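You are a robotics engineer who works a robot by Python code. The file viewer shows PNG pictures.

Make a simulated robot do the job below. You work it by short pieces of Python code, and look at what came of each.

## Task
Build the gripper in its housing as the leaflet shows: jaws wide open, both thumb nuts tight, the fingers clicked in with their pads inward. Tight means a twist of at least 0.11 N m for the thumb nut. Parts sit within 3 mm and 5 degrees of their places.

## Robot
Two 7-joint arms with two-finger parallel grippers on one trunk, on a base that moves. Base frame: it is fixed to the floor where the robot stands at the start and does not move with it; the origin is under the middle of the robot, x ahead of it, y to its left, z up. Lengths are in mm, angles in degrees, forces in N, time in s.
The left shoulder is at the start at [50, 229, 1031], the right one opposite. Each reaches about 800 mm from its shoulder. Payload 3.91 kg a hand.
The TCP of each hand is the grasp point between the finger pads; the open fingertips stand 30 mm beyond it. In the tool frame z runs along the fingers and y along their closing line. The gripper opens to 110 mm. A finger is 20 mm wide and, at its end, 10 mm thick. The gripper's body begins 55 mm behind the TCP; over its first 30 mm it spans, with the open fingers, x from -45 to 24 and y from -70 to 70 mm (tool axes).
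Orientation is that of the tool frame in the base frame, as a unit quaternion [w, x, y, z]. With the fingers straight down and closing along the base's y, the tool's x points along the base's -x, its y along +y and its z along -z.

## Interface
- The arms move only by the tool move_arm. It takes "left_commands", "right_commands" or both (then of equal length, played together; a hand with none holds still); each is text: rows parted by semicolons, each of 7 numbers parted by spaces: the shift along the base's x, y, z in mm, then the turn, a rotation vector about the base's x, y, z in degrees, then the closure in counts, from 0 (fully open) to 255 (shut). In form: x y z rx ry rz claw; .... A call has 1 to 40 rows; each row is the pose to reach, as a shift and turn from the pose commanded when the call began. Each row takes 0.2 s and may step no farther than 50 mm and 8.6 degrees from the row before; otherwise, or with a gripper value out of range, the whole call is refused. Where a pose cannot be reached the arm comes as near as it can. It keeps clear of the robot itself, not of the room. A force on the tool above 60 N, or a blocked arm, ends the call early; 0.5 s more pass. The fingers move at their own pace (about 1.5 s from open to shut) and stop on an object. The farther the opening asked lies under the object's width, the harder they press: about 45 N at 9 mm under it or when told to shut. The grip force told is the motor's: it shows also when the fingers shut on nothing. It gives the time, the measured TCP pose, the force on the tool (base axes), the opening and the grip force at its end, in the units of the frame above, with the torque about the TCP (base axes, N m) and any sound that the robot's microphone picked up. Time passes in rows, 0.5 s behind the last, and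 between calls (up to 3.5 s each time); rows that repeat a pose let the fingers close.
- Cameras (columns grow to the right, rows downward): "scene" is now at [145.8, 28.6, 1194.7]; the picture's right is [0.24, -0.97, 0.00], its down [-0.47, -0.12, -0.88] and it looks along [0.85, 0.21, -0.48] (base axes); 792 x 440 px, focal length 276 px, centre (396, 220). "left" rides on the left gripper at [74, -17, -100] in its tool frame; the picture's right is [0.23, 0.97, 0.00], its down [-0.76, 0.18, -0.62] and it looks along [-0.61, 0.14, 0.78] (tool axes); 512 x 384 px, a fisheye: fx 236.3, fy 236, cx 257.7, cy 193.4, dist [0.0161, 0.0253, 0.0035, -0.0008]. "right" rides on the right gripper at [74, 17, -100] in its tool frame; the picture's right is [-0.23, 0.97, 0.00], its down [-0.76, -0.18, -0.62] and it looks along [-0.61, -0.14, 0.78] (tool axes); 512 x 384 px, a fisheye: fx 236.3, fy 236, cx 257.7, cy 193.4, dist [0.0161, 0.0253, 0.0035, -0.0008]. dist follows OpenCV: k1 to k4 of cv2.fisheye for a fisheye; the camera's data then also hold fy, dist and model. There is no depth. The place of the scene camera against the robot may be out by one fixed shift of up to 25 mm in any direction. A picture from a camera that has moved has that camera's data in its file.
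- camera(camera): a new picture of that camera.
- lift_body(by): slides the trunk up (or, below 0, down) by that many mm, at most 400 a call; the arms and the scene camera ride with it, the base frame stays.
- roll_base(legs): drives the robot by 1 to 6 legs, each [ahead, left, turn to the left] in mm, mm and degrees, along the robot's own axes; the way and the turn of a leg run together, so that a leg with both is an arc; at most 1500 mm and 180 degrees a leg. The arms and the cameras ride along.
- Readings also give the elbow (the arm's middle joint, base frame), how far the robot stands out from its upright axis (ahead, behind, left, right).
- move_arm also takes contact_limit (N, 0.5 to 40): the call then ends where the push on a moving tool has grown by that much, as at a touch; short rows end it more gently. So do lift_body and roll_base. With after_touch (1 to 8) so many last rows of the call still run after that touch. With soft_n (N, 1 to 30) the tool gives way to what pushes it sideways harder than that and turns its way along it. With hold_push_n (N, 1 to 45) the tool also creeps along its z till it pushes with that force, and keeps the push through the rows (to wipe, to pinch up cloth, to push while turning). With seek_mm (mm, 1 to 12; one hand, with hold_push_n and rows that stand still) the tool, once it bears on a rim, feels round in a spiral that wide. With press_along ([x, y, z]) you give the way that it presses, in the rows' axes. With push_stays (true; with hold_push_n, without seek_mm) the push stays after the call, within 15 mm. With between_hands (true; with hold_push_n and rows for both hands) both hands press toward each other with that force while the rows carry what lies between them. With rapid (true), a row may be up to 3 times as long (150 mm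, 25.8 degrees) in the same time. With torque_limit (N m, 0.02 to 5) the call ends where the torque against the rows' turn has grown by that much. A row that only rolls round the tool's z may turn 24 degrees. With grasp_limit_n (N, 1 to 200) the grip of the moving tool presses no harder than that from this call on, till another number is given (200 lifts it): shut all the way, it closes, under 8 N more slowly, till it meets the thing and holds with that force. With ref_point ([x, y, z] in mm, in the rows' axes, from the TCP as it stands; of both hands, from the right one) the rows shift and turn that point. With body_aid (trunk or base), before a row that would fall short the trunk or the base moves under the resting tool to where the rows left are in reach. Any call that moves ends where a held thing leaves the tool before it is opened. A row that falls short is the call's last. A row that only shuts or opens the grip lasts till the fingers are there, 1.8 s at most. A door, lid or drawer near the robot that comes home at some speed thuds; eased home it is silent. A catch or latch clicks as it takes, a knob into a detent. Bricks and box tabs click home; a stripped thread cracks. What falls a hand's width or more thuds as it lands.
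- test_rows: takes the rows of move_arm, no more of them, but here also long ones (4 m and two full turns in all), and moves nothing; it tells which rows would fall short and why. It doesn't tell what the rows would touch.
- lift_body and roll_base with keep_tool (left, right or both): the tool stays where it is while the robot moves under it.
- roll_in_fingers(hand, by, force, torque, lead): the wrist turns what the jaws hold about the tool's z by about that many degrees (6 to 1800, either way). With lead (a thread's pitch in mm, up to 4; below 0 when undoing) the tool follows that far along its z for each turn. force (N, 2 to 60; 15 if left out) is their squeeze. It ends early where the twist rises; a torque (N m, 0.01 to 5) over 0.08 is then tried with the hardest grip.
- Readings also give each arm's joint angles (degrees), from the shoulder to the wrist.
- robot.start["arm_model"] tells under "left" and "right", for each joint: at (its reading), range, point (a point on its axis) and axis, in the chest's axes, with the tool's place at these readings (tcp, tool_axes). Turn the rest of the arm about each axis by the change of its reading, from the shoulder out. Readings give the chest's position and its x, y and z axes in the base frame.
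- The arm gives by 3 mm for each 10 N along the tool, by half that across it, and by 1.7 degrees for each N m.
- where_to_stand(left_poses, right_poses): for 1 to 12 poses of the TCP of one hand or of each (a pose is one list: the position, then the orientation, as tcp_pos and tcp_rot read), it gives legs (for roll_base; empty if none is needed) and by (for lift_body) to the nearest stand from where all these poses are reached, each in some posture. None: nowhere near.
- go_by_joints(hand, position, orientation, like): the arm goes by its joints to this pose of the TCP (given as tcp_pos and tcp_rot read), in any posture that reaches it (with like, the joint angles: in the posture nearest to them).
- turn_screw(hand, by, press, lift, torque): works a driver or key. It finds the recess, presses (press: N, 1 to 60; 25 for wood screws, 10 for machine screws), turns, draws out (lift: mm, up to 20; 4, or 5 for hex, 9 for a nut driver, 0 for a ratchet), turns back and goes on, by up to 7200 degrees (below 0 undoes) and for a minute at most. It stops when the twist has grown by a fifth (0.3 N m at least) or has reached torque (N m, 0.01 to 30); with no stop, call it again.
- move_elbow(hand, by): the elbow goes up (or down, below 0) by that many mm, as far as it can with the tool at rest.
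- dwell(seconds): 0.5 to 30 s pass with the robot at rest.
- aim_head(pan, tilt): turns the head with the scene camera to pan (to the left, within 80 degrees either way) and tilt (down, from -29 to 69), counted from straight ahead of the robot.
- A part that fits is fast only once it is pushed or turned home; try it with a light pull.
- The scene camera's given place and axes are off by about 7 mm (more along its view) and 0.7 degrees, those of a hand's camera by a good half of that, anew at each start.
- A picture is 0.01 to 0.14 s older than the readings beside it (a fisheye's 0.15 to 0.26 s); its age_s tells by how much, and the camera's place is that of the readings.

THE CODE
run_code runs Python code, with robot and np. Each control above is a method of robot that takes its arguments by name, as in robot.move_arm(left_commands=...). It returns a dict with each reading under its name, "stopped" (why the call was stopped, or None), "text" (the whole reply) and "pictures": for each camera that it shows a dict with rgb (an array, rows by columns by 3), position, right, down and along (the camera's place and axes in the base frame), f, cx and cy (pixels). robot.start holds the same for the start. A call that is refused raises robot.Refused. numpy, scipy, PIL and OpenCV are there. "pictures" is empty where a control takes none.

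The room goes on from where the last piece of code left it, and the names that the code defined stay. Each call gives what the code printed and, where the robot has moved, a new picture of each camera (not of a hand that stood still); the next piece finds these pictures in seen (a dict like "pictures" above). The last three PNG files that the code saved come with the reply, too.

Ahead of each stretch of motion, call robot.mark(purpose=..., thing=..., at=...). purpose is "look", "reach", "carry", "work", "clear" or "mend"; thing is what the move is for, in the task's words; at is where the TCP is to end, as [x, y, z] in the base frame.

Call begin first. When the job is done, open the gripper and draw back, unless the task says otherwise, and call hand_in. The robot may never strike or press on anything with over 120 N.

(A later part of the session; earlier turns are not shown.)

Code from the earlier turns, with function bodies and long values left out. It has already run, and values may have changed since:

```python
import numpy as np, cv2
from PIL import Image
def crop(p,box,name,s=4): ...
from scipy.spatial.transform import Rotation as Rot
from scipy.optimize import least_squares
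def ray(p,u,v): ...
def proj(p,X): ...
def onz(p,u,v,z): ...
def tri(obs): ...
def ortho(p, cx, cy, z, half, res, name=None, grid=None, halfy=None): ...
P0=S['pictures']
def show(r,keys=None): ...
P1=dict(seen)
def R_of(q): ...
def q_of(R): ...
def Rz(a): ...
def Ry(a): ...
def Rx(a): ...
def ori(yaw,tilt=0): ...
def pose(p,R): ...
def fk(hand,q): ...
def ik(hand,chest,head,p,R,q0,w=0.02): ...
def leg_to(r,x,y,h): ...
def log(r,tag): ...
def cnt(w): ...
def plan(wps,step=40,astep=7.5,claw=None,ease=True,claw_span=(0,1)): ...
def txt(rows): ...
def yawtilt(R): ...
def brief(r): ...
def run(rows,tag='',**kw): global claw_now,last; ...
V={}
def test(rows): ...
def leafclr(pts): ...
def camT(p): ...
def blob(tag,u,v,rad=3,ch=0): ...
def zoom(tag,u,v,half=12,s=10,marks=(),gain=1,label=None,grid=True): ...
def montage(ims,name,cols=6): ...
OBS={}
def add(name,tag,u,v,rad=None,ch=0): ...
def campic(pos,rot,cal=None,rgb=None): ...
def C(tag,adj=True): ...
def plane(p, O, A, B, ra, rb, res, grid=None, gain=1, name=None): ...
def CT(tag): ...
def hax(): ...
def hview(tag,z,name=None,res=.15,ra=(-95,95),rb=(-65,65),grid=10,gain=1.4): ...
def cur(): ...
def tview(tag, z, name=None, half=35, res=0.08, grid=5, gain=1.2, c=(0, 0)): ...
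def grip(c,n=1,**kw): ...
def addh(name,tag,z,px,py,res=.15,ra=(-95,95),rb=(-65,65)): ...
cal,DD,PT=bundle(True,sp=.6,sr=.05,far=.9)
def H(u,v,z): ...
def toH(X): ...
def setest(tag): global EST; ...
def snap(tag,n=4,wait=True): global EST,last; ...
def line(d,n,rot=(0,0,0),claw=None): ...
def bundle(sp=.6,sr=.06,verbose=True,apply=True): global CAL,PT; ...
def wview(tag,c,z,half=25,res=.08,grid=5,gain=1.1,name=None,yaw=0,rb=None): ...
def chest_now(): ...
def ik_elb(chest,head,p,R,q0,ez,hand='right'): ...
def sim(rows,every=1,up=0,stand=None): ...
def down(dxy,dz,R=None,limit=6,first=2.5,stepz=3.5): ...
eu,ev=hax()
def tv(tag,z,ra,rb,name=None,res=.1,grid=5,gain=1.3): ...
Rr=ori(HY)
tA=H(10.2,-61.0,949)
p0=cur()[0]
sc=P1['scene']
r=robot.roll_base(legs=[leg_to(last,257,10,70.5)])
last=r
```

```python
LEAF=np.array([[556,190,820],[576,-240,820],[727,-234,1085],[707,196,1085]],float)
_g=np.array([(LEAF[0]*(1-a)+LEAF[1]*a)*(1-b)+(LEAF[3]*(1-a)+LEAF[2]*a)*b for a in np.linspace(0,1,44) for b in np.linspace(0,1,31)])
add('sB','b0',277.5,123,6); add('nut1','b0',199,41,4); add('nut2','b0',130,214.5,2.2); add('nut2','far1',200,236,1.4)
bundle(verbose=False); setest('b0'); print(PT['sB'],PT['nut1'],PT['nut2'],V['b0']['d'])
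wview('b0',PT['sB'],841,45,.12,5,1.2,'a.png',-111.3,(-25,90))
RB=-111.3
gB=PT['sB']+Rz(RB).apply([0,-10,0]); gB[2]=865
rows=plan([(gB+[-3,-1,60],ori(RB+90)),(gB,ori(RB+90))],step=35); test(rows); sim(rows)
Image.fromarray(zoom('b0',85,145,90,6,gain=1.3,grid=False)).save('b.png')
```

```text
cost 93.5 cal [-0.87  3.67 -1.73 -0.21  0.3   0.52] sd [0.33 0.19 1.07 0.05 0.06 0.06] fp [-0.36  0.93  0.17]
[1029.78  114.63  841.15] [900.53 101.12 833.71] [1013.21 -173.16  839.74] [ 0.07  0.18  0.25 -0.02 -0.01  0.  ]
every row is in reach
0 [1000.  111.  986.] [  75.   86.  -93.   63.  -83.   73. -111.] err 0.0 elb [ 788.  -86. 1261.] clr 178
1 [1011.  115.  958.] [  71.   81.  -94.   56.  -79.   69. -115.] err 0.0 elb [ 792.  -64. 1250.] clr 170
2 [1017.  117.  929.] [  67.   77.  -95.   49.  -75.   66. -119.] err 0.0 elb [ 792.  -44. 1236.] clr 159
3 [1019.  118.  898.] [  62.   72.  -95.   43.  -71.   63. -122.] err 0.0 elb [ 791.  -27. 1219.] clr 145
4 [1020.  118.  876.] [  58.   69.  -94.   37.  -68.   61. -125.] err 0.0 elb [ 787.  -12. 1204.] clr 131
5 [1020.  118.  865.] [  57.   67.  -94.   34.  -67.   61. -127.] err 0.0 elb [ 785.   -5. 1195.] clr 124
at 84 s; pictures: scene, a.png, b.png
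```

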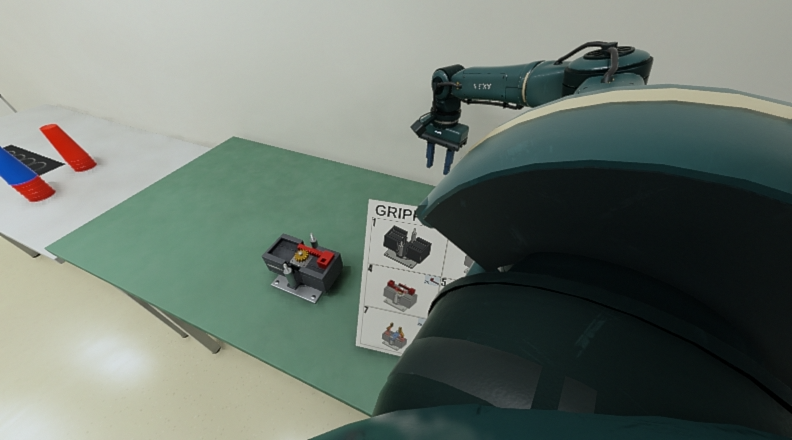

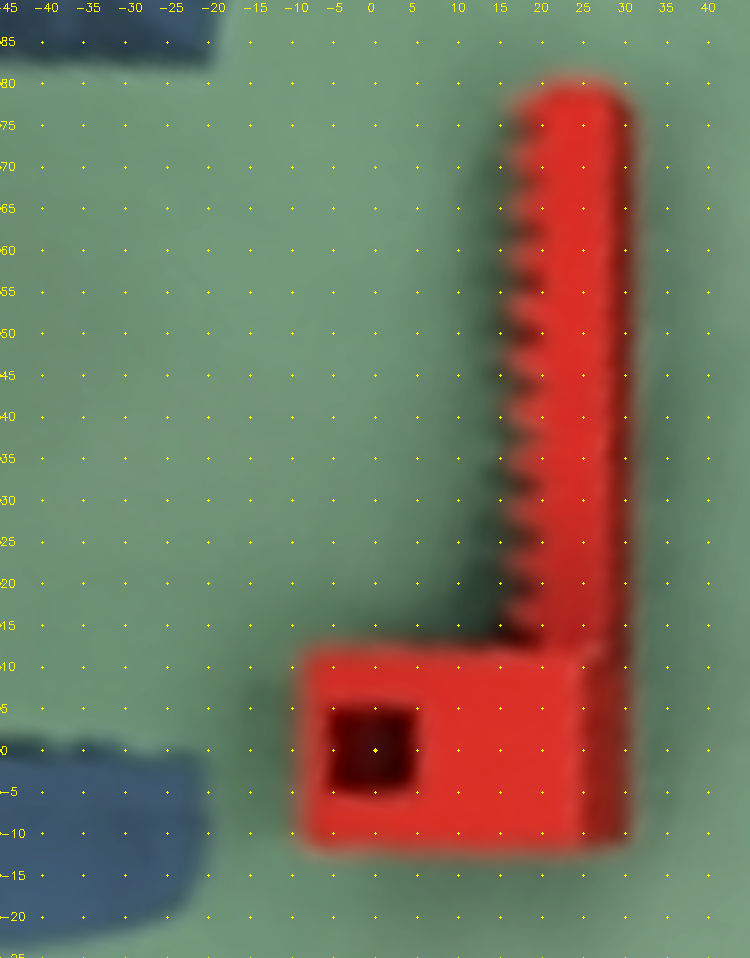

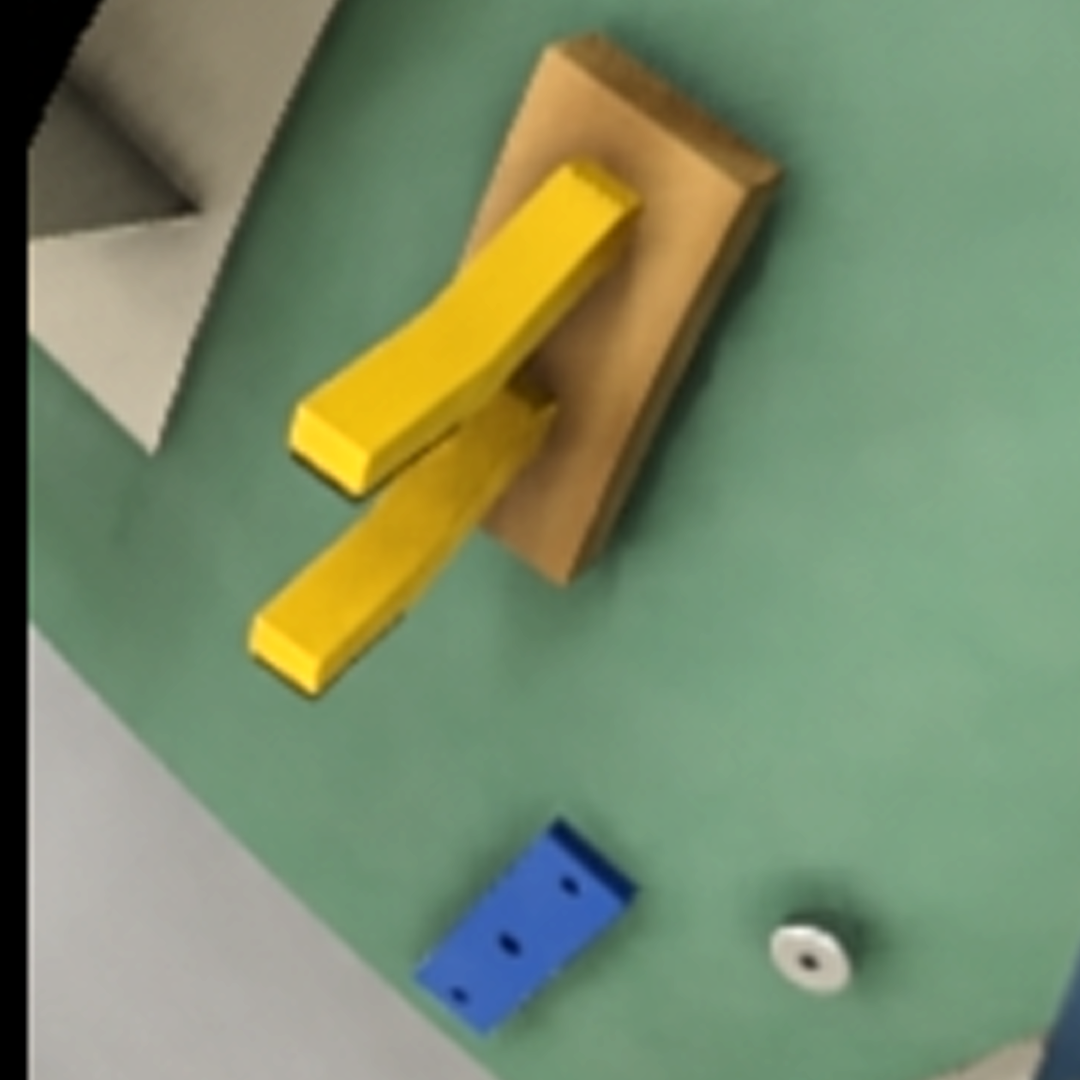

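```python
RB=-111.7
rows=plan([(gB+[-3,-1,60],ori(RB+90)),(gB,ori(RB+90))],step=32)
r=run(rows); e=snap('b1')
print('err',e['pos']-gB)
if np.linalg.norm(e['pos']-gB)<2.5 and e['pos'][2]<866.3:
    r=grip(255); snap('b2'); zt=V['b2']['pos'][2]-841.2; print(zt); tv('b2',zt,(-35,95),(-30,30),'a.png')
```

```text
t 85.8 stop None | pos [1020.3, 118.2, 865.5] ytr [-21.68  -0.02   0.11] F [-0.4, 0.1, 0.7] M [-0.01, -0.02, -0.01] w 40.3 g 0.0
   q [56.8, 67.3, -93.9, 34.7, -66.9, 60.3, -126.3] elbow [785.4, -6.1, 1197.1] chest [252.4, 8.4, 1273.3]
   >> right joints allow a turn about the tool's z of: [300.0, -40.0]
   rest: F [0.15, -0.19, 0.18] M [-0.01, -0.02, 0.02] w 40.3 tcp [1020.4, 118.2, 865.7] []
   snap b1 pos [1020.79  118.37  865.12] cam-tcp [ 0.65  0.28 -0.97] fk-tcp [-0.71 -0.65 -0.64] ytr [-21.79  -0.02   0.13]
err [0.33 0.1  0.12]
t 87.0 stop None | pos [1020.5, 118.1, 865.8] ytr [-21.68   0.09   0.13] F [-0.9, 0.1, -0.3] M [0.0, 0.03, 0.03] w 22.9 g 45.2
   q [56.8, 67.3, -94.0, 34.8, -66.9, 60.3, -126.2] elbow [785.4, -6.1, 1197.1] chest [252.4, 8.4, 1273.3]
   >> right_mean force: [0.17, 0.02, 0.1] | right joints allow a turn about the tool's z of: [300.0, -40.0]
   rest: F [0.11, -0.14, 0.0] M [-0.04, -0.01, 0.01] w 22.9 tcp [1020.4, 118.2, 865.8] []
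   snap b2 pos [1020.79  118.35  865.23] cam-tcp [ 0.65  0.25 -0.96] fk-tcp [-0.56 -0.89 -0.74] ytr [-21.79  -0.02   0.12]
24.02552165243162
at 88 s; pictures: scene, right, a.png
```

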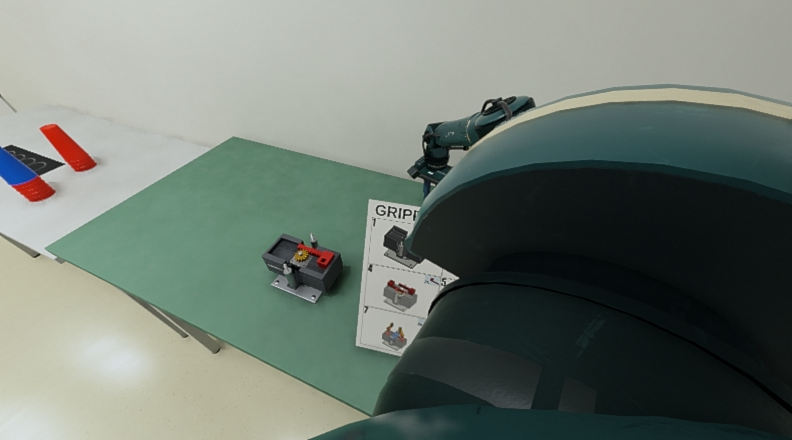

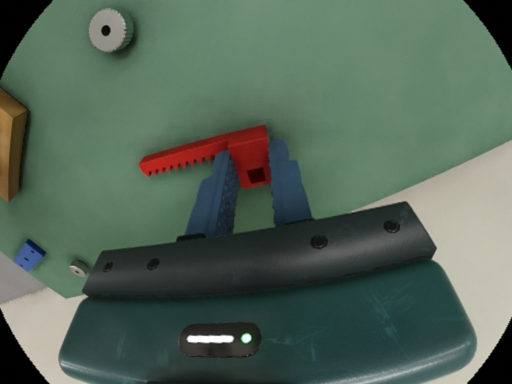

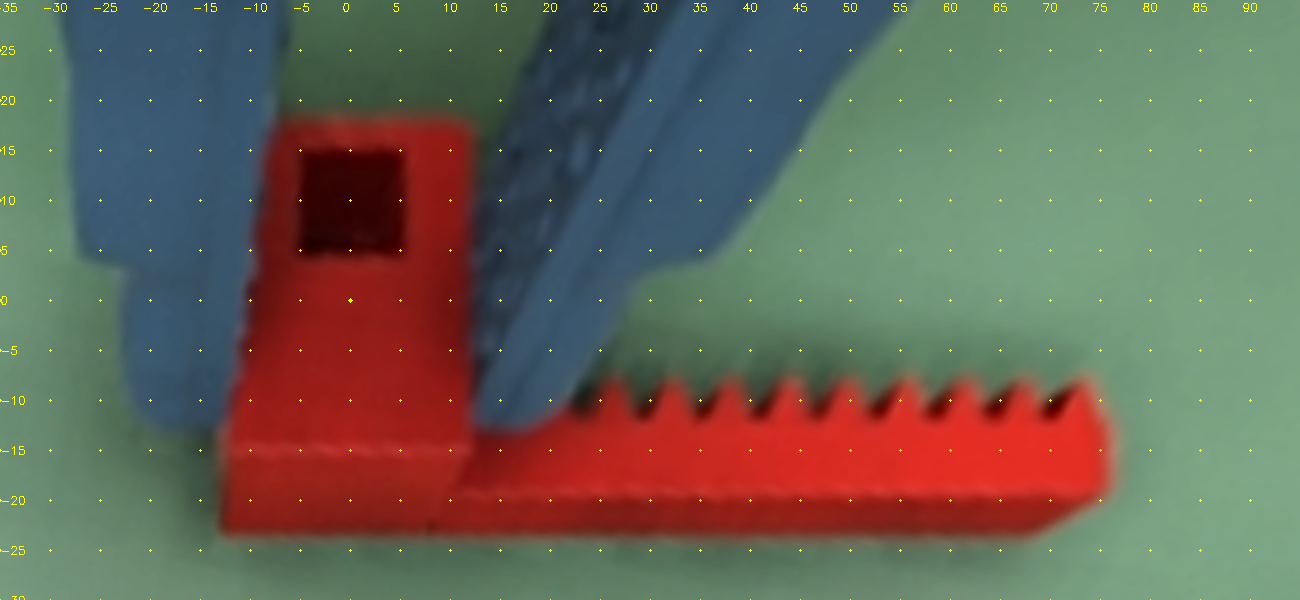

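```python
add('nut1','b2',105,30,5); add('nut2','b2',*proj(C('b2'),[1017,-179,833.7]),2)
tB=H(-10.0,61.4,951)
robot.mark(purpose='carry',thing='second rack (jaw)',at=[float(tB[0]),float(tB[1]),932])
p0=cur()[0]
rows=plan([([p0[0]-15,p0[1]+12,925],ori(-20)),([890,300,985],ori(-14)),([770,405,992],ori(-9)),(tB+[8,-1,30],Rr),(tB,Rr)],step=45)
test(rows); sim(rows,2)
r=run(rows); snap('b3')
hview('b3',898,'b.png');
```

```text
every row is in reach
0 [1017.  121.  889.] [  61.   71.  -94.   42.  -71.   62. -123.] err 0.0 elb [ 790.  -23. 1214.] clr 141
2 [982. 163. 951.] [  71.   78.  -93.   61.  -83.   69. -110.] err 0.0 elb [ 793.  -47. 1244.] clr 166
4 [937. 235. 974.] [  76.   73.  -92.   67.  -88.   74. -100.] err 0.0 elb [ 794.  -17. 1245.] clr 166
6 [886. 305. 985.] [ 78.  64. -91.  69. -90.  77. -91.] err 0.0 elb [ 790.   28. 1242.] clr 164
8 [826. 368. 990.] [ 80.  55. -92.  69. -92.  79. -84.] err 0.0 elb [ 777.   77. 1239.] clr 158
10 [751. 412. 991.] [ 81.  47. -92.  72. -93.  80. -76.] err 0.0 elb [ 761.  116. 1236.] clr 143
12 [687. 426. 966.] [ 79.  42. -93.  76. -96.  77. -67.] err 0.0 elb [ 746.  139. 1224.] clr 124
13 [685. 426. 951.] [ 77.  41. -94.  75. -96.  76. -67.] err 0.0 elb [ 743.  141. 1217.] clr 115
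t 90.9 stop None | pos [682.8, 425.6, 949.5] ytr [-7.57  0.12 -0.11] F [-0.5, 0.4, 0.0] M [0.01, -0.03, -0.02] w 22.9 g 44.9
   q [78.7, 40.8, -96.3, 75.3, -95.0, 74.7, -66.6] elbow [744.1, 147.3, 1223.2] chest [252.6, 10.1, 1271.6]
   >> right joints allow a turn about the tool's z of: [240.0, -100.0]
   rest: F [-0.08, -0.14, -0.49] M [0.01, 0.0, 0.0] w 22.9 tcp [682.9, 425.6, 949.4] []
   snap b3 pos [683.94 425.51 948.74] cam-tcp [ 1.74 -0.15 -1.1 ] fk-tcp [ 0.38  2.   -0.22] ytr [-7.5   0.06 -0.07]
at 91 s; pictures: scene, right, b.png
```

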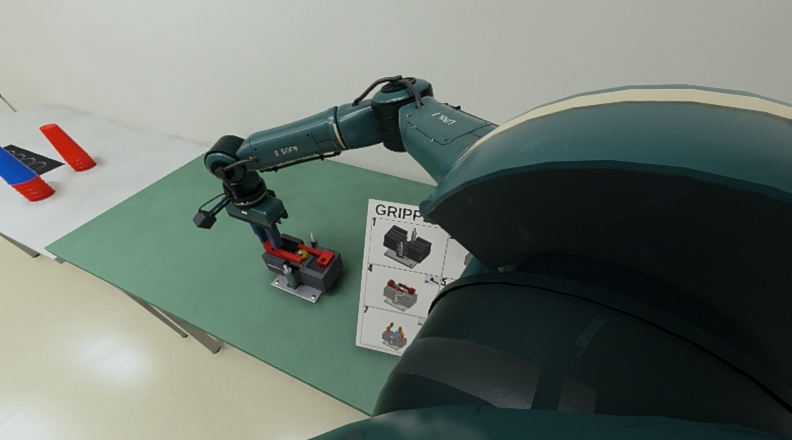

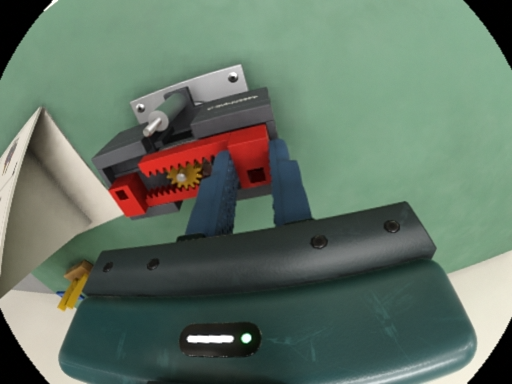

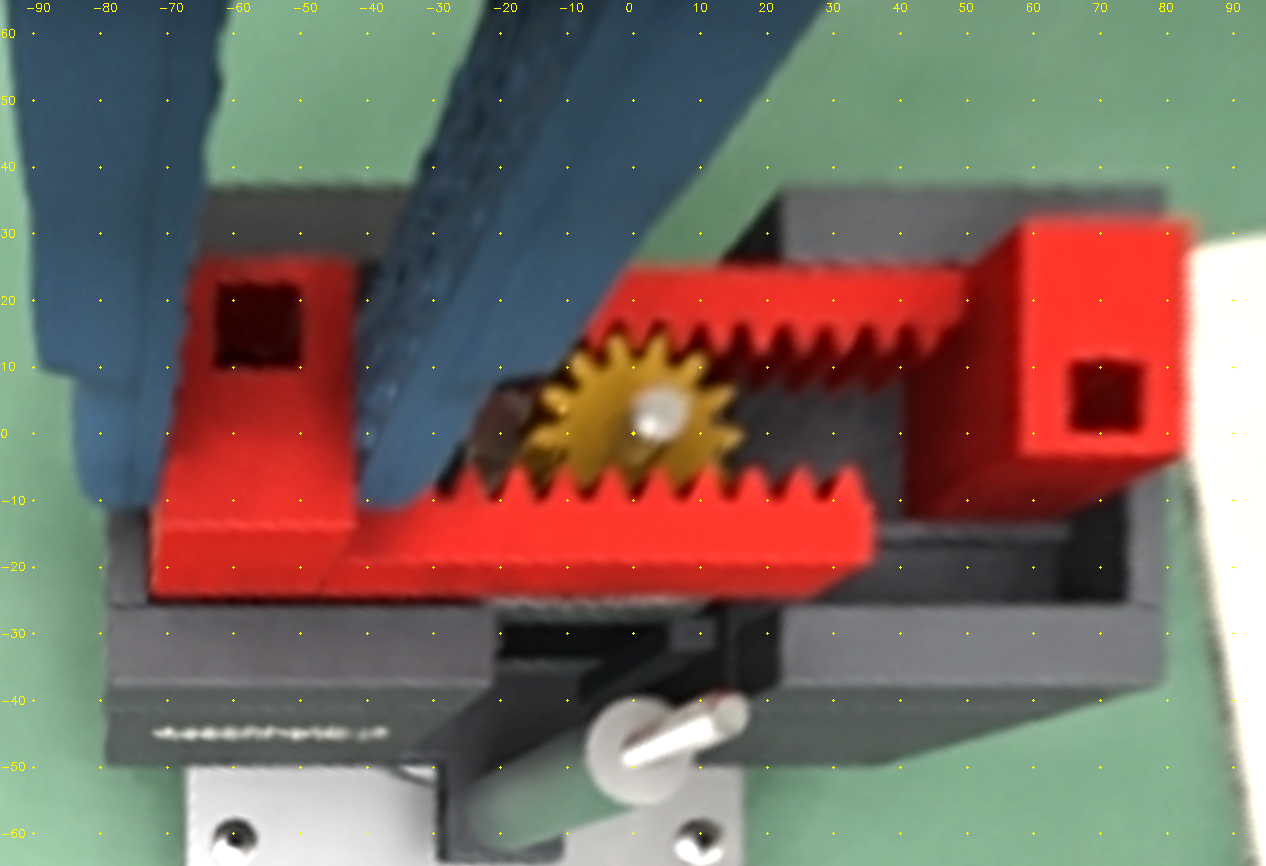

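```python
def loc(tag,verbose=True):
    e=V[tag]; names=[n for n,t in OBS if t==tag and n in PT]
    X=np.array([PT[n] for n in names]); uv=np.array([OBS[(n,tag)] for n in names])
    def f(d): return np.r_[(proj(campic(e['pos']+d[:3],Rot.from_rotvec(d[3:],degrees=True)*e['rot']),X)-uv).ravel()/.3,d[:3]/.7,d[3:]/.07]
    s=least_squares(f,np.zeros(6),loss='soft_l1',f_scale=2); e['d']=s.x; setest(tag)
    print('loc',tag,'d',s.x,'cost %.1f'%s.cost,'n',len(names),'H',toH(e['pos']+s.x[:3])); return toH(e['pos']+s.x[:3])
for n,(px,py) in dict(cMM=(1166,685),cPM=(1167,185),iPM=(780,186),iMM=(780,686),iMP=(497,686),cMP=(107,686),postN=(640,750),tipN=(727,715),scrMP=(235,838),scrMM=(705,838)).items(): addh(n,'b3',898,px,py)
h=loc('b3')
r=down((-10.0-h[0])*eu+(61.2-h[1])*ev,22,Rr,4)
snap('b4'); hview('b4',898,'b.png');
```

```text
loc b3 d [ 0.1   0.8   0.52 -0.04 -0.02  0.01] cost 16.6 n 10 H [-10.96  61.66 949.26]
t 92.8 stop stopped in row 5 (right hand): the force on the tool changed by as much as was asked; the commanded pose now lies on the row's line, as far along as the tool got | pos [683.9, 426.0, 943.9] ytr [-7.57  0.12 -0.11] F [1.0, 1.2, -0.4] M [0.02, -0.01, 0.01] w 22.9 g 45.6
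   q [78.1, 40.8, -96.4, 75.0, -95.3, 74.1, -66.8] elbow [742.2, 144.3, 1219.7] chest [252.6, 10.0, 1271.5]
   >> right joints allow a turn about the tool's z of: [240.0, -100.0] | stopped in row 5 (right hand): the force on the tool changed by as much as was asked; the commanded pose now lies on the row's line, as far along as the tool got
   rest: F [-0.12, -0.09, 0.31] M [0.04, -0.01, -0.01] w 22.9 tcp [683.9, 426.0, 943.9] []
   snap b4 pos [684.41 425.55 944.06] cam-tcp [ 0.84 -0.75  0.27] fk-tcp [0.44 0.86 0.06] ytr [-7.45  0.05 -0.05]
at 93 s; pictures: scene, right, b.png
```

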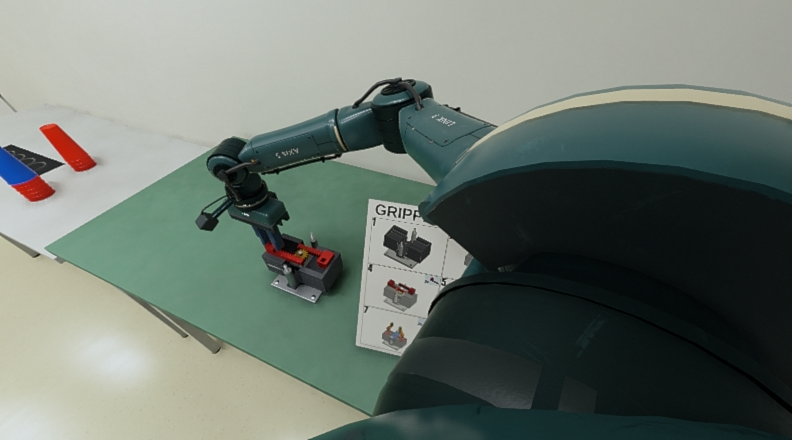

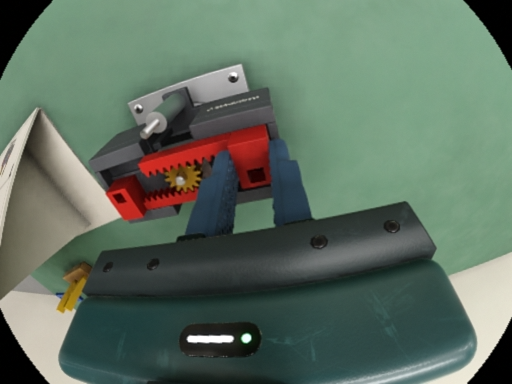

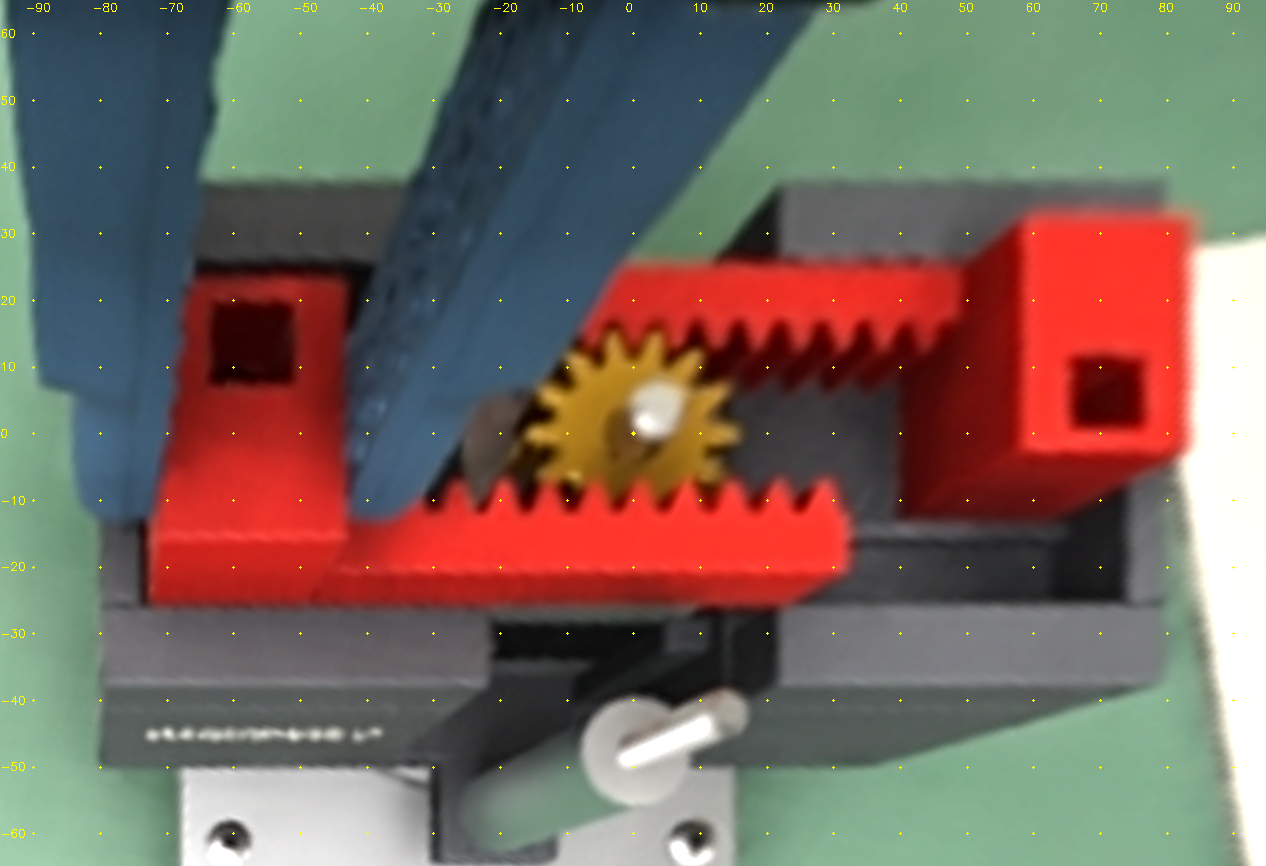

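```python
rows=np.vstack([line([0,0,.5],2),line([0,0,-16],6)]); rows[:,:3]+=1.0*eu
r=run(rows,contact_limit=4)
snap('b5'); hview('b5',898,'b.png');
```

```text
t 95.8 stop stopped in row 8 (right hand): the force on the tool changed by as much as was asked; the commanded pose now lies on the row's line, as far along as the tool got | pos [684.6, 425.6, 931.6] ytr [-7.57  0.12 -0.11] F [-0.5, 0.4, 0.3] M [0.02, -0.01, -0.03] w 22.9 g 44.8
   q [76.8, 40.2, -96.6, 73.6, -95.7, 72.8, -67.3] elbow [742.3, 145.6, 1211.2] chest [252.5, 10.1, 1271.5]
   >> right joints allow a turn about the tool's z of: [240.0, -100.0] | stopped in row 8 (right hand): the force on the tool changed by as much as was asked; the commanded pose now lies on the row's line, as far along as the tool got
   rest: F [0.0, 0.48, 0.2] M [0.02, 0.02, 0.02] w 22.9 tcp [684.6, 425.6, 931.6] []
   snap b5 pos [685.5  425.14 931.13] cam-tcp [ 1.5  -0.76 -0.78] fk-tcp [ 0.88  1.25 -0.34] ytr [-7.45  0.08 -0.05]
at 96 s; pictures: scene, right, b.png
```

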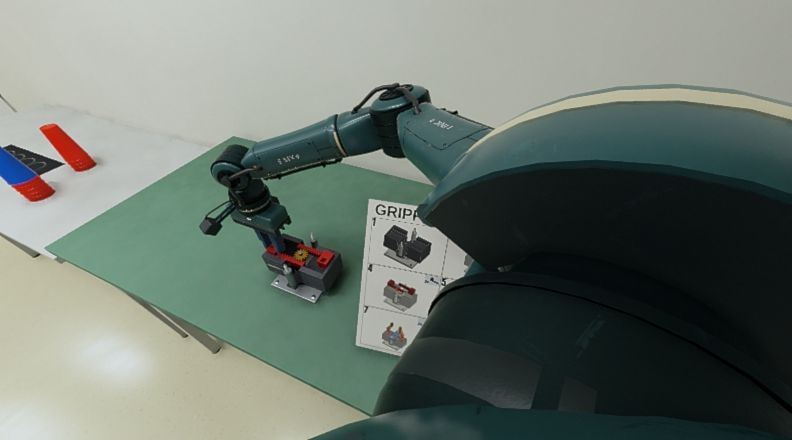

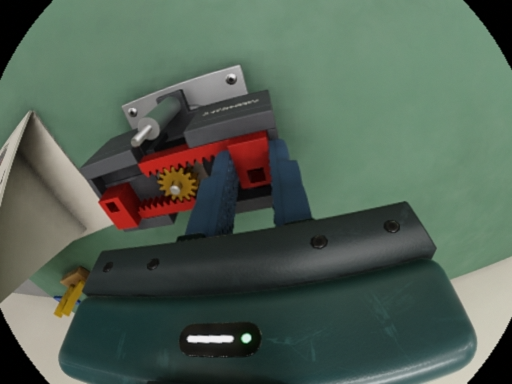

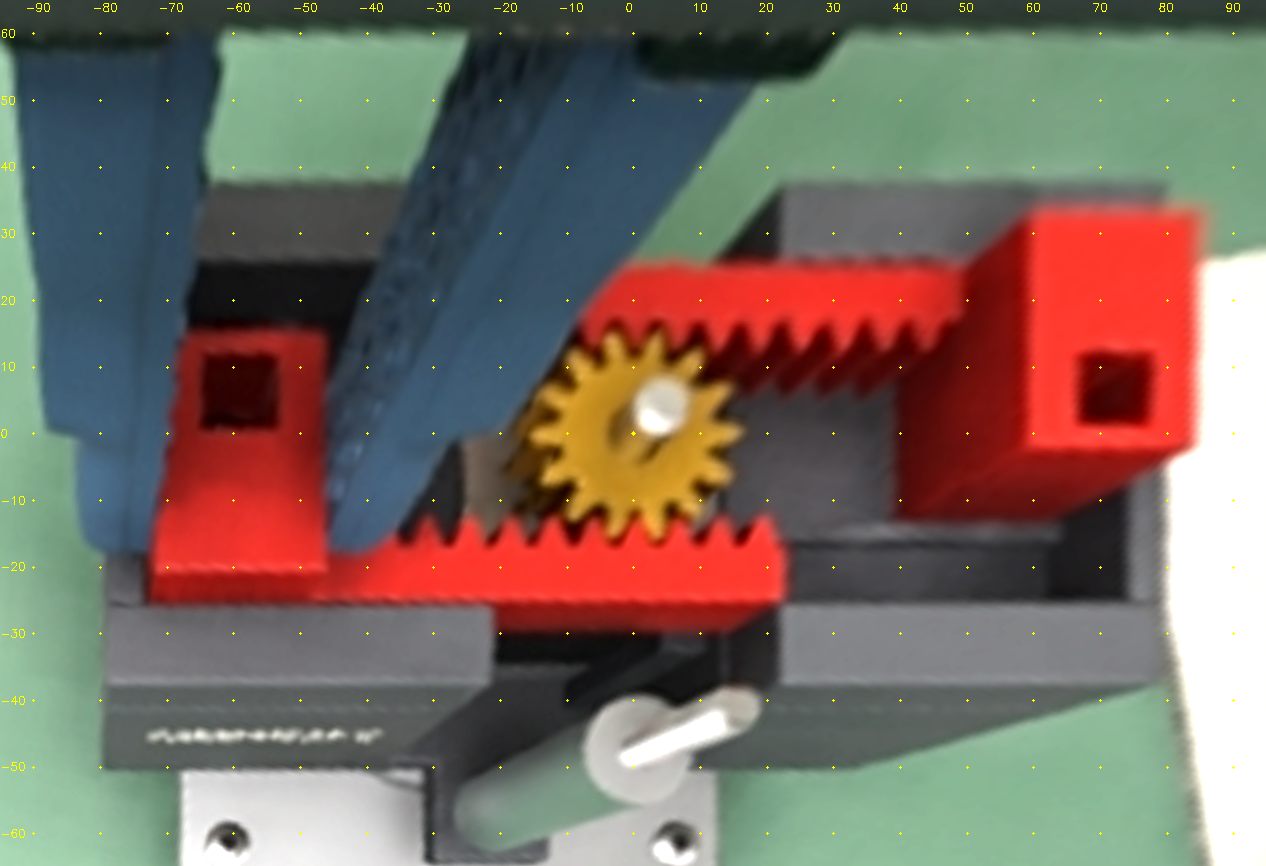

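```python
robot.mark(purpose='clear',thing='second rack (jaw)',at=[700,420,985])
r=grip(cnt(32))
z0=lambda px,py:(-5+px/6,55+py/6)
for n,pp in dict(br1=(569,885),br2=(509,943),br3=(459,995)).items():
    add(n,'b0',*z0(*pp),1.8,ch=2); print(n,onz(C('b0'),*OBS[(n,'b0')],826))
print(tri([(C('b0'),*z0(328,446)),(C('far1'),204,216)]),tri([(C('b0'),*z0(290,655)),(C('far1'),190,222)]))
print([onz(C('b0'),*z0(*p),820) for p in [(598,32),(780,172)]])
montage([zoom('far1',190,222,30,9,gain=1.3),zoom('b5',70,293,30,9,gain=1.3),zoom('b2',30,255,30,9,gain=1.3)],'a.png',3)
```

```text
t 96.8 stop None | pos [684.6, 425.6, 931.6] ytr [-7.57  0.12 -0.11] F [-1.1, 0.8, 0.7] M [-0.01, -0.03, -0.01] w 31.6 g 0.1
   q [76.8, 40.2, -96.6, 73.7, -95.7, 72.8, -67.3] elbow [742.3, 145.6, 1211.2] chest [252.6, 10.1, 1271.5]
   >> right_mean force: [-0.15, 0.12, -0.19] | right joints allow a turn about the tool's z of: [240.0, -100.0]
br1 [ 947.29 -236.44  826.  ]
br2 [ 944.15 -285.24  826.  ]
br3 [ 941.33 -333.26  826.  ]
(array([855.68, -54.2 , 920.48]), [0.4359775141198325, 0.4359775141196941]) (array([ 866.26, -112.02,  917.33]), [0.40852013370316814, 0.40852013370329937])
[array([818.14, -17.54, 820.  ]), array([871.58,  -8.51, 820.  ])]
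at 97 s; pictures: scene, right, a.png
```

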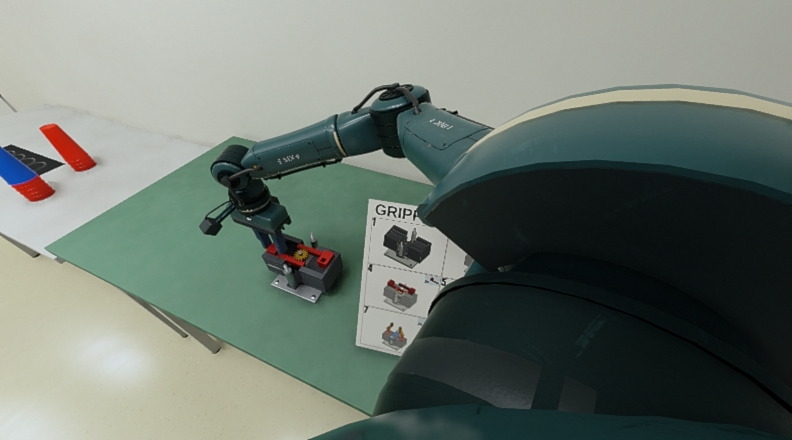

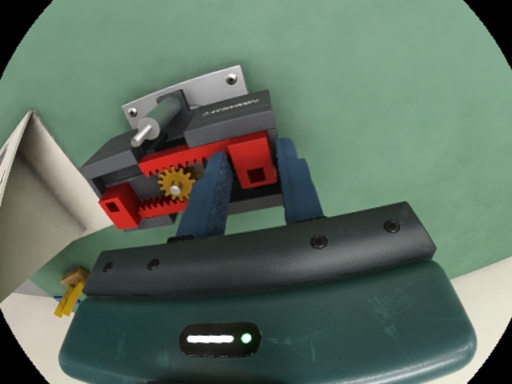

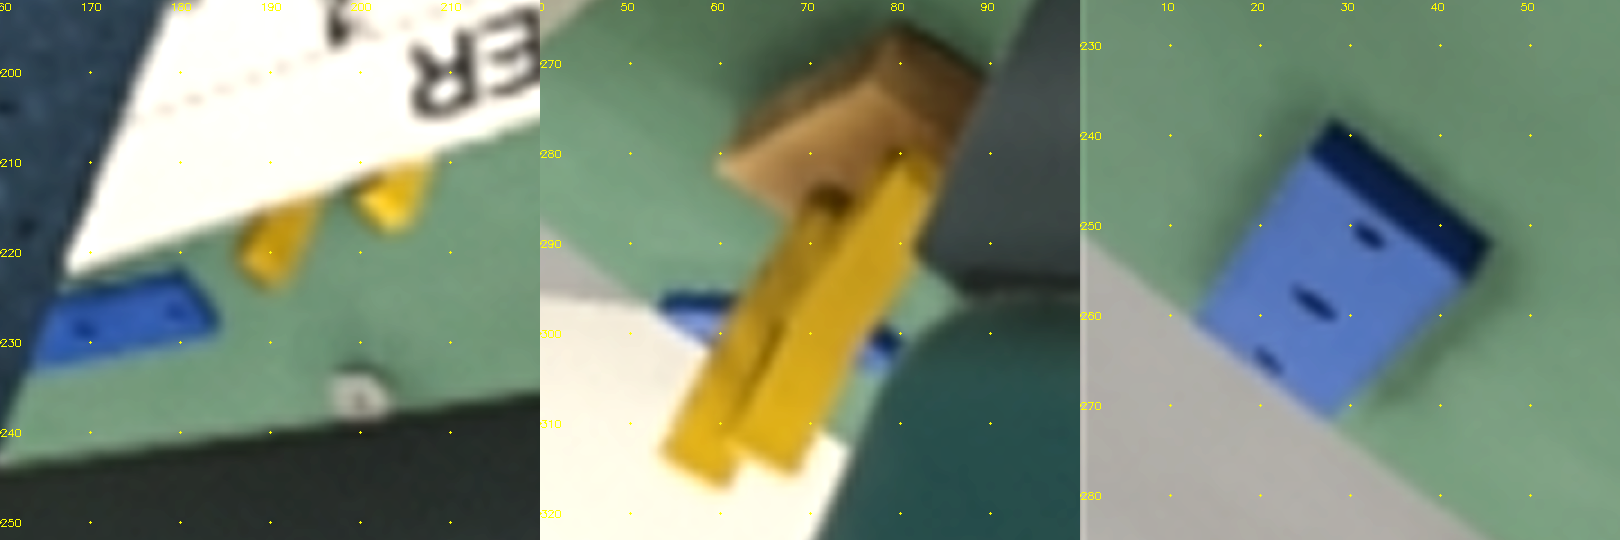

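```python
add('br1','far1',179.5,226.5); add('br2','far1',169.2,228.4); add('br1','b2',32,251); add('br2','b2',25.9,258.5); add('br3','b2',20.8,265)
B=np.array([944,-282,0.]); p0=cur()[0]
rows=plan([(p0+[2,0,40],ori(-8)),([770,405,1000],ori(-15)),([890,290,1005],ori(-32)),([965,50,1005],ori(-58)),([962,-170,985],ori(-80)),(B+[2,8,915],ori(-92)),(B+[0,0,878],ori(-93.5))],step=48,claw=cnt(54),claw_span=(.2,.5))
test(rows); sim(rows,2)
```

```text
every row is in reach
0 [685. 426. 957.] [ 79.  42. -96.  76. -95.  76. -66.] err 0.0 elb [ 746.  142. 1224.] clr 121
2 [754. 410. 998.] [ 83.  48. -94.  73. -92.  80. -71.] err 0.0 elb [ 763.  115. 1243.] clr 150
4 [ 832.  363. 1003.] [ 83.  56. -94.  70. -90.  80. -73.] err 0.0 elb [ 781.   72. 1247.] clr 167
6 [ 889.  292. 1005.] [ 82.  68. -94.  72. -90.  79. -73.] err 0.0 elb [ 793.   13. 1252.] clr 172
8 [ 928.  210. 1005.] [ 81.  80. -94.  76. -88.  78. -72.] err 0.0 elb [ 794.  -52. 1259.] clr 177
10 [ 956.  122. 1005.] [ 80.  91. -95.  78. -87.  76. -72.] err 0.0 elb [ 782. -111. 1267.] clr 183
12 [ 965.   31. 1005.] [ 80. 103. -97.  81. -85.  74. -72.] err 0.0 elb [ 757. -169. 1278.] clr 192
14 [ 964.  -60. 1000.] [  79.  113. -101.   82.  -83.   71.  -74.] err 0.0 elb [ 726. -215. 1287.] clr 188
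16 [ 963. -151.  988.] [  81.  120. -106.   77.  -79.   68.  -78.] err 0.0 elb [ 699. -245. 1288.] clr 177
18 [ 954. -235.  957.] [  87.  124. -116.   67.  -76.   64.  -84.] err 0.0 elb [ 682. -260. 1271.] clr 152
20 [ 945. -280.  894.] [ 101.  124. -132.   55.  -75.   60.  -88.] err 0.0 elb [ 682. -256. 1229.] clr 109
21 [ 944. -282.  878.] [ 105.  124. -135.   52.  -75.   59.  -89.] err 0.0 elb [ 685. -252. 1217.] clr 97
at 97 s; pictures: scene
```

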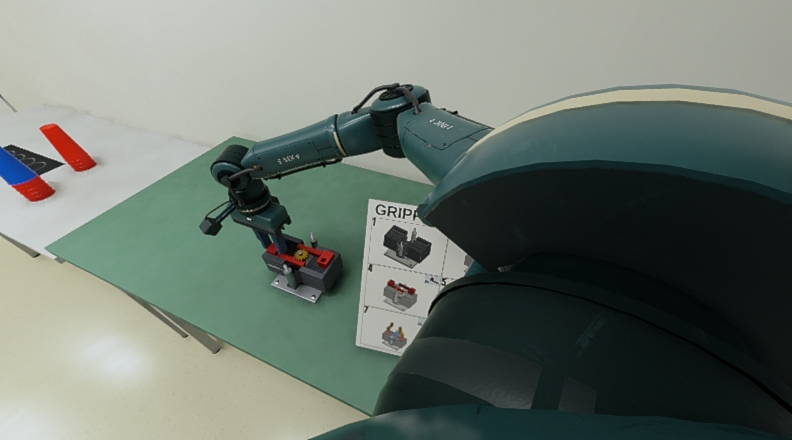

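```python
robot.mark(purpose='reach',thing='blue bar',at=[944,-282,852])
rows=plan([(p0+[2,0,40],ori(-8)),([770,405,1000],ori(-15)),([890,290,1005],ori(-32)),([965,50,1005],ori(-58)),([962,-170,985],ori(-80))],step=48,claw=cnt(54),claw_span=(.2,.5))
r=run(rows); snap('c0')
rows=plan([(B+[2,8,915],ori(-92)),(B+[0,0,852],ori(-93.5))],step=40)
for up in (0,20): print(up); sim(rows,2,up)
Image.fromarray(V['c0']['pic']['rgb']).resize((1280,960),Image.BICUBIC).save('a.png')
```

```text
t 100.9 stop None | pos [964.2, -171.6, 984.0] ytr [-79.77  -0.23   0.1 ] F [-0.1, 0.0, -0.4] M [0.0, 0.0, 0.02] w 54.4 g 0.0
   q [79.0, 120.6, -107.9, 73.7, -75.8, 65.5, -80.8] elbow [697.4, -245.8, 1294.8] chest [252.5, 9.2, 1272.9]
   >> right joints allow a turn about the tool's z of: [320.0, -90.0]
   rest: F [-0.09, 0.2, 0.09] M [0.03, 0.0, -0.02] w 54.4 tcp [964.2, -171.2, 983.8] []
   snap c0 pos [ 964.9  -171.46  983.92] cam-tcp [ 1.17 -0.43  0.2 ] fk-tcp [0.29 0.37 0.43] ytr [-79.64  -0.04   0.18]
0
0 [ 962. -190.  979.] [  80.  122. -110.   72.  -75.   65.  -82.] err 0.0 elb [ 693. -250. 1292.] clr 175
2 [ 951. -250.  949.] [  86.  124. -119.   65.  -73.   62.  -87.] err 0.0 elb [ 683. -260. 1275.] clr 151
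4 [ 945. -279.  890.] [ 100.  123. -134.   54.  -71.   58.  -89.] err 0.0 elb [ 687. -253. 1233.] clr 111
6 [ 944. -282.  852.] [ 112.  122. -144.   46.  -72.   57.  -92.] err 0.0 elb [ 693. -241. 1202.] clr 82
20
0 [ 962. -190.  979.] [  71.  120. -109.   72.  -68.   60.  -84.] err 0.0 elb [ 701. -240. 1312.] clr 187
2 [ 951. -250.  949.] [  78.  122. -120.   65.  -64.   57.  -89.] err 0.0 elb [ 693. -251. 1294.] clr 162
4 [ 945. -279.  890.] [  94.  119. -138.   54.  -62.   54.  -91.] err 0.0 elb [ 698. -245. 1248.] clr 121
6 [ 944. -282.  852.] [ 109.  120. -147.   46.  -67.   55.  -92.] err 0.0 elb [ 697. -238. 1208.] clr 87
at 101 s; pictures: scene, right, a.png
```

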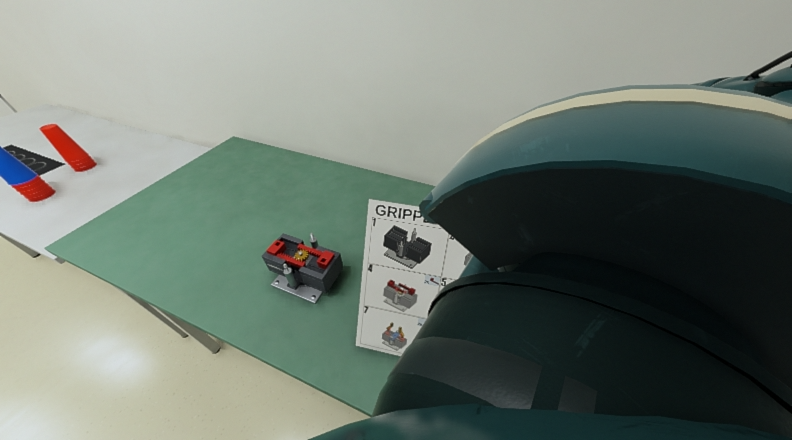

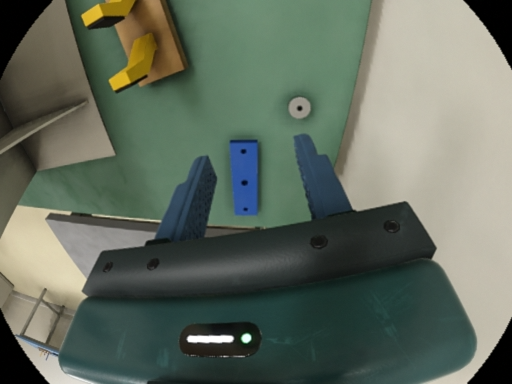

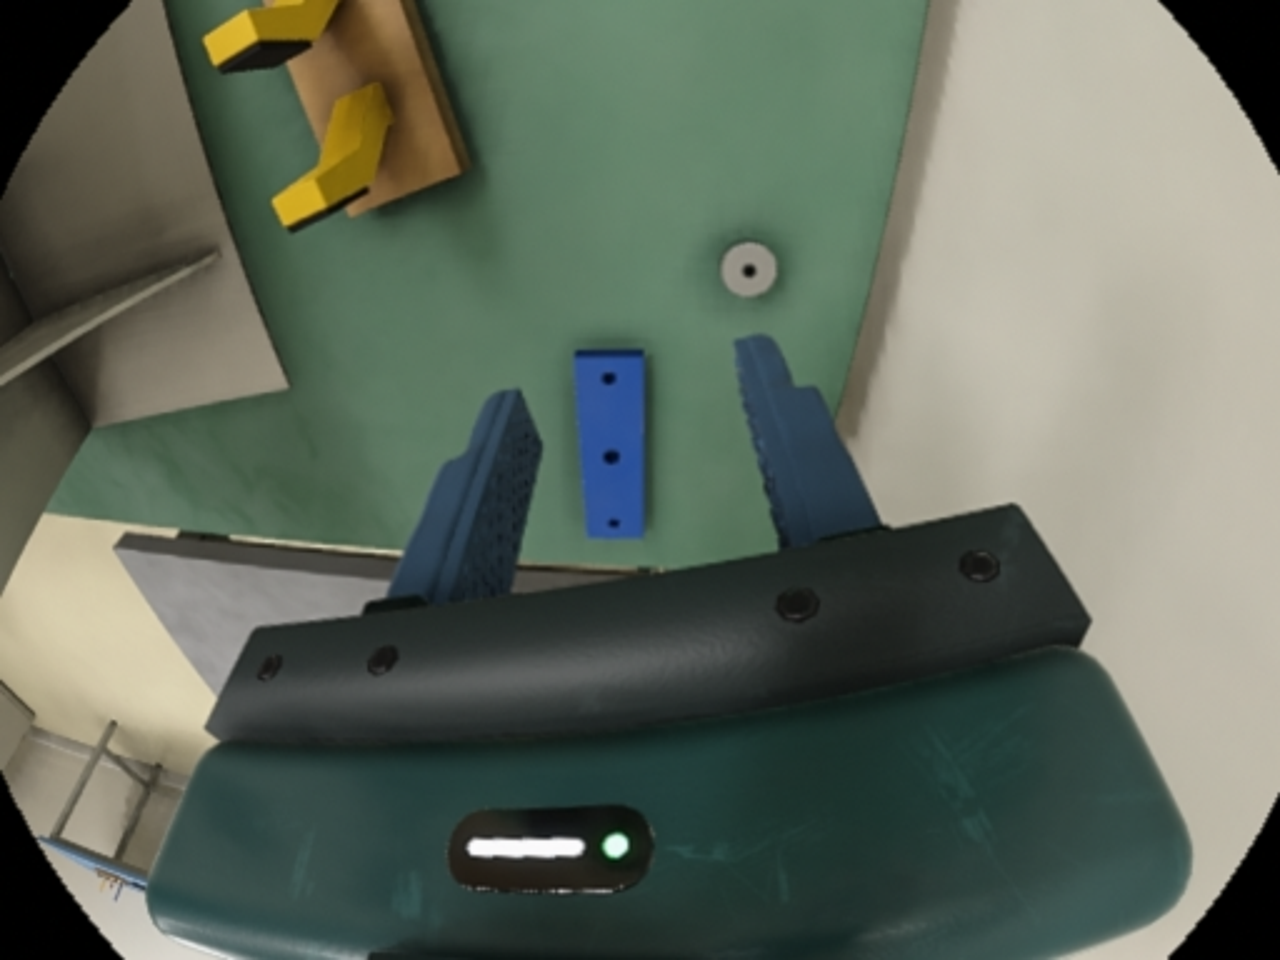

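```python
for n,uv in dict(br1=(243.2,151),br2=(244.3,182.5),br3=(245.3,209)).items(): add(n,'c0',*uv,4,ch=2)
add('nut2','c0',299.3,108,4)
bundle(verbose=False); setest('c0')
for n in ['br1','br2','br3','nut1','nut2']: print(n,PT[n])
B=PT['br2'].copy(); d=PT['br3']-PT['br1']; BY=np.degrees(np.arctan2(d[1],d[0])); print(BY,np.linalg.norm(d))
ch,h=chest_now()
for nm,p,R in [('bar',[B[0],B[1],852],ori(BY)),('nut2',[1016,-178,855],ori(-80))]:
    q=np.array(last['right_joint angles'])
    for ez in [1170,1190,1210,1230,1250,1270]:
        q,e,pts=ik_elb(ch,h,p,R,q,ez); print(nm,ez,q.round(),'%.1f'%e,pts[3].round(),'%.0f'%leafclr(pts[[1,3,5]]))
print('leaf TR',tri([(P0['scene'],602,137),(P1['scene'],572,89)]),'TL same cams',tri([(P0['scene'],375.5,127.5),(P1['scene'],396,123.5)]))
wview('c0',B,B[2],30,.12,5,1.3,'a.png',BY,(-70,70));
```

```text
cost 113.0 cal [-0.78  3.64 -1.81 -0.22  0.29  0.5 ] sd [0.3  0.17 1.06 0.04 0.05 0.05] fp [-0.35  0.96  0.17]
br1 [ 946.88 -232.02  827.88]
br2 [ 943.82 -280.06  827.77]
br3 [ 941.09 -327.63  828.2 ]
nut1 [900.34 101.48 834.02]
nut2 [1014.3  -177.1   834.92]
-93.4695335445389 95.78477598777322
bar 1170 [ 121.  128. -133.   47.  -92.   65.  -90.] 0.0 [ 674. -245. 1170.] 58
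bar 1190 [ 115.  124. -140.   47.  -80.   60.  -90.] 0.0 [ 685. -244. 1190.] 73
bar 1210 [ 109.  120. -147.   47.  -67.   55.  -92.] 0.0 [ 698. -238. 1209.] 88
bar 1230 [ 109.  120. -147.   47.  -67.   54.  -92.] 0.5 [ 698. -238. 1210.] 89
bar 1250 [ 108.  120. -147.   47.  -67.   54.  -92.] 0.9 [ 698. -239. 1211.] 89
bar 1270 [ 108.  120. -147.   48.  -66.   54.  -92.] 1.3 [ 698. -239. 1212.] 90
nut2 1170 [  41.   79. -147.   29.   20.   54. -122.] 1.2 [ 780.  -91. 1208.] 133
nut2 1190 [  41.   79. -147.   30.   19.   53. -122.] 0.6 [ 781.  -91. 1210.] 135
nut2 1210 [  42.   79. -147.   31.   18.   53. -122.] 0.0 [ 781.  -92. 1211.] 136
nut2 1230 [  25.   82. -115.   31.    0.   52. -117.] 0.4 [ 778. -107. 1215.] 138
nut2 1250 [  25.   82. -115.   32.   -0.   52. -116.] 0.9 [ 778. -108. 1216.] 139
nut2 1270 [  26.   83. -116.   32.   -0.   51. -116.] 1.4 [ 778. -108. 1217.] 140
leaf TR (array([ 726.02, -211.32, 1087.25]), [1.948258410802887, 1.9481882889281568]) TL same cams (array([ 713.46,  210.66, 1087.94]), [2.5050367121787587, 2.50549609298877])
at 101 s; pictures: a.png
```

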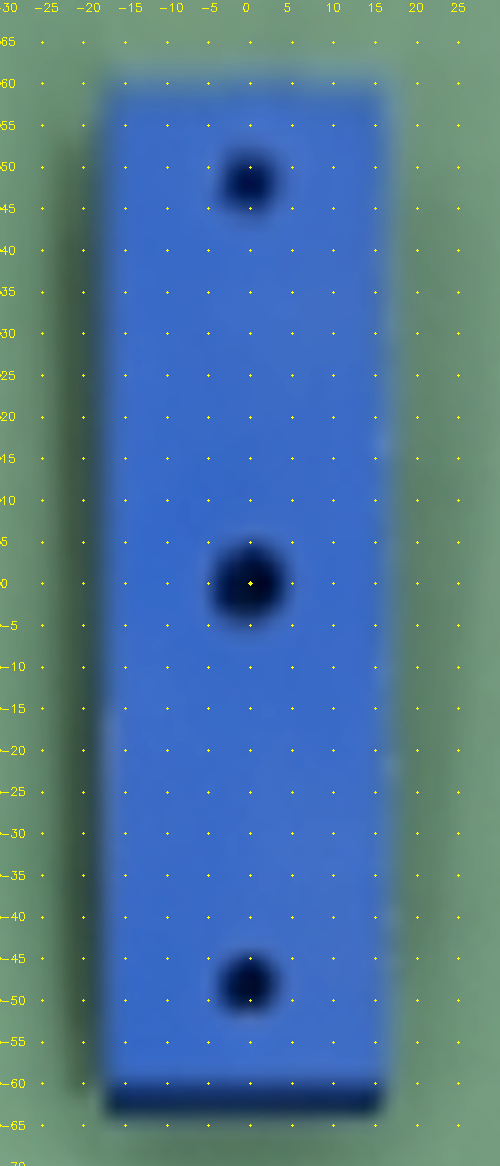

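```python
LEAF=np.array([[556,190,820],[570,-232,820],[720,-226,1085],[707,196,1085]],float)
_g=np.array([(LEAF[0]*(1-a)+LEAF[1]*a)*(1-b)+(LEAF[3]*(1-a)+LEAF[2]*a)*b for a in np.linspace(0,1,44) for b in np.linspace(0,1,31)])
def clr_now():
    ch,h=chest_now(); pts=fk('right',last['right_joint angles'])[2]@Rz(h).as_matrix().T+ch; return leafclr(pts[[1,3,5]])
r=run(plan([([B[0]+2,B[1]+8,920],ori(-92)),([B[0],B[1],872],ori(BY))],step=40)); snap('c1'); print('clr',clr_now())
tv('c1',V['c1']['pos'][2]-828,(-40,40),(-70,70),'a.png',res=.14);
```

```text
t 102.9 stop None | pos [942.7, -279.8, 872.7] ytr [-93.49  -0.     0.  ] F [-0.1, 0.4, -0.1] M [-0.01, 0.0, 0.0] w 54.4 g 0.1
   q [103.7, 122.2, -138.8, 51.9, -71.2, 56.7, -89.0] elbow [687.5, -246.8, 1222.9] chest [252.5, 9.3, 1272.8]
   >> right joints allow a turn about the tool's z of: [260.0, -80.0]
   rest: F [-0.09, 0.35, 0.16] M [0.03, -0.04, 0.02] w 54.4 tcp [942.7, -279.8, 872.9] []
   snap c1 pos [ 942.96 -280.41  872.29] cam-tcp [ 0.44 -1.02 -1.02] fk-tcp [-0.58  1.04 -0.64] ytr [-93.71  -0.02  -0.01]
clr 104.48270730476244
at 103 s; pictures: scene, right, a.png
```

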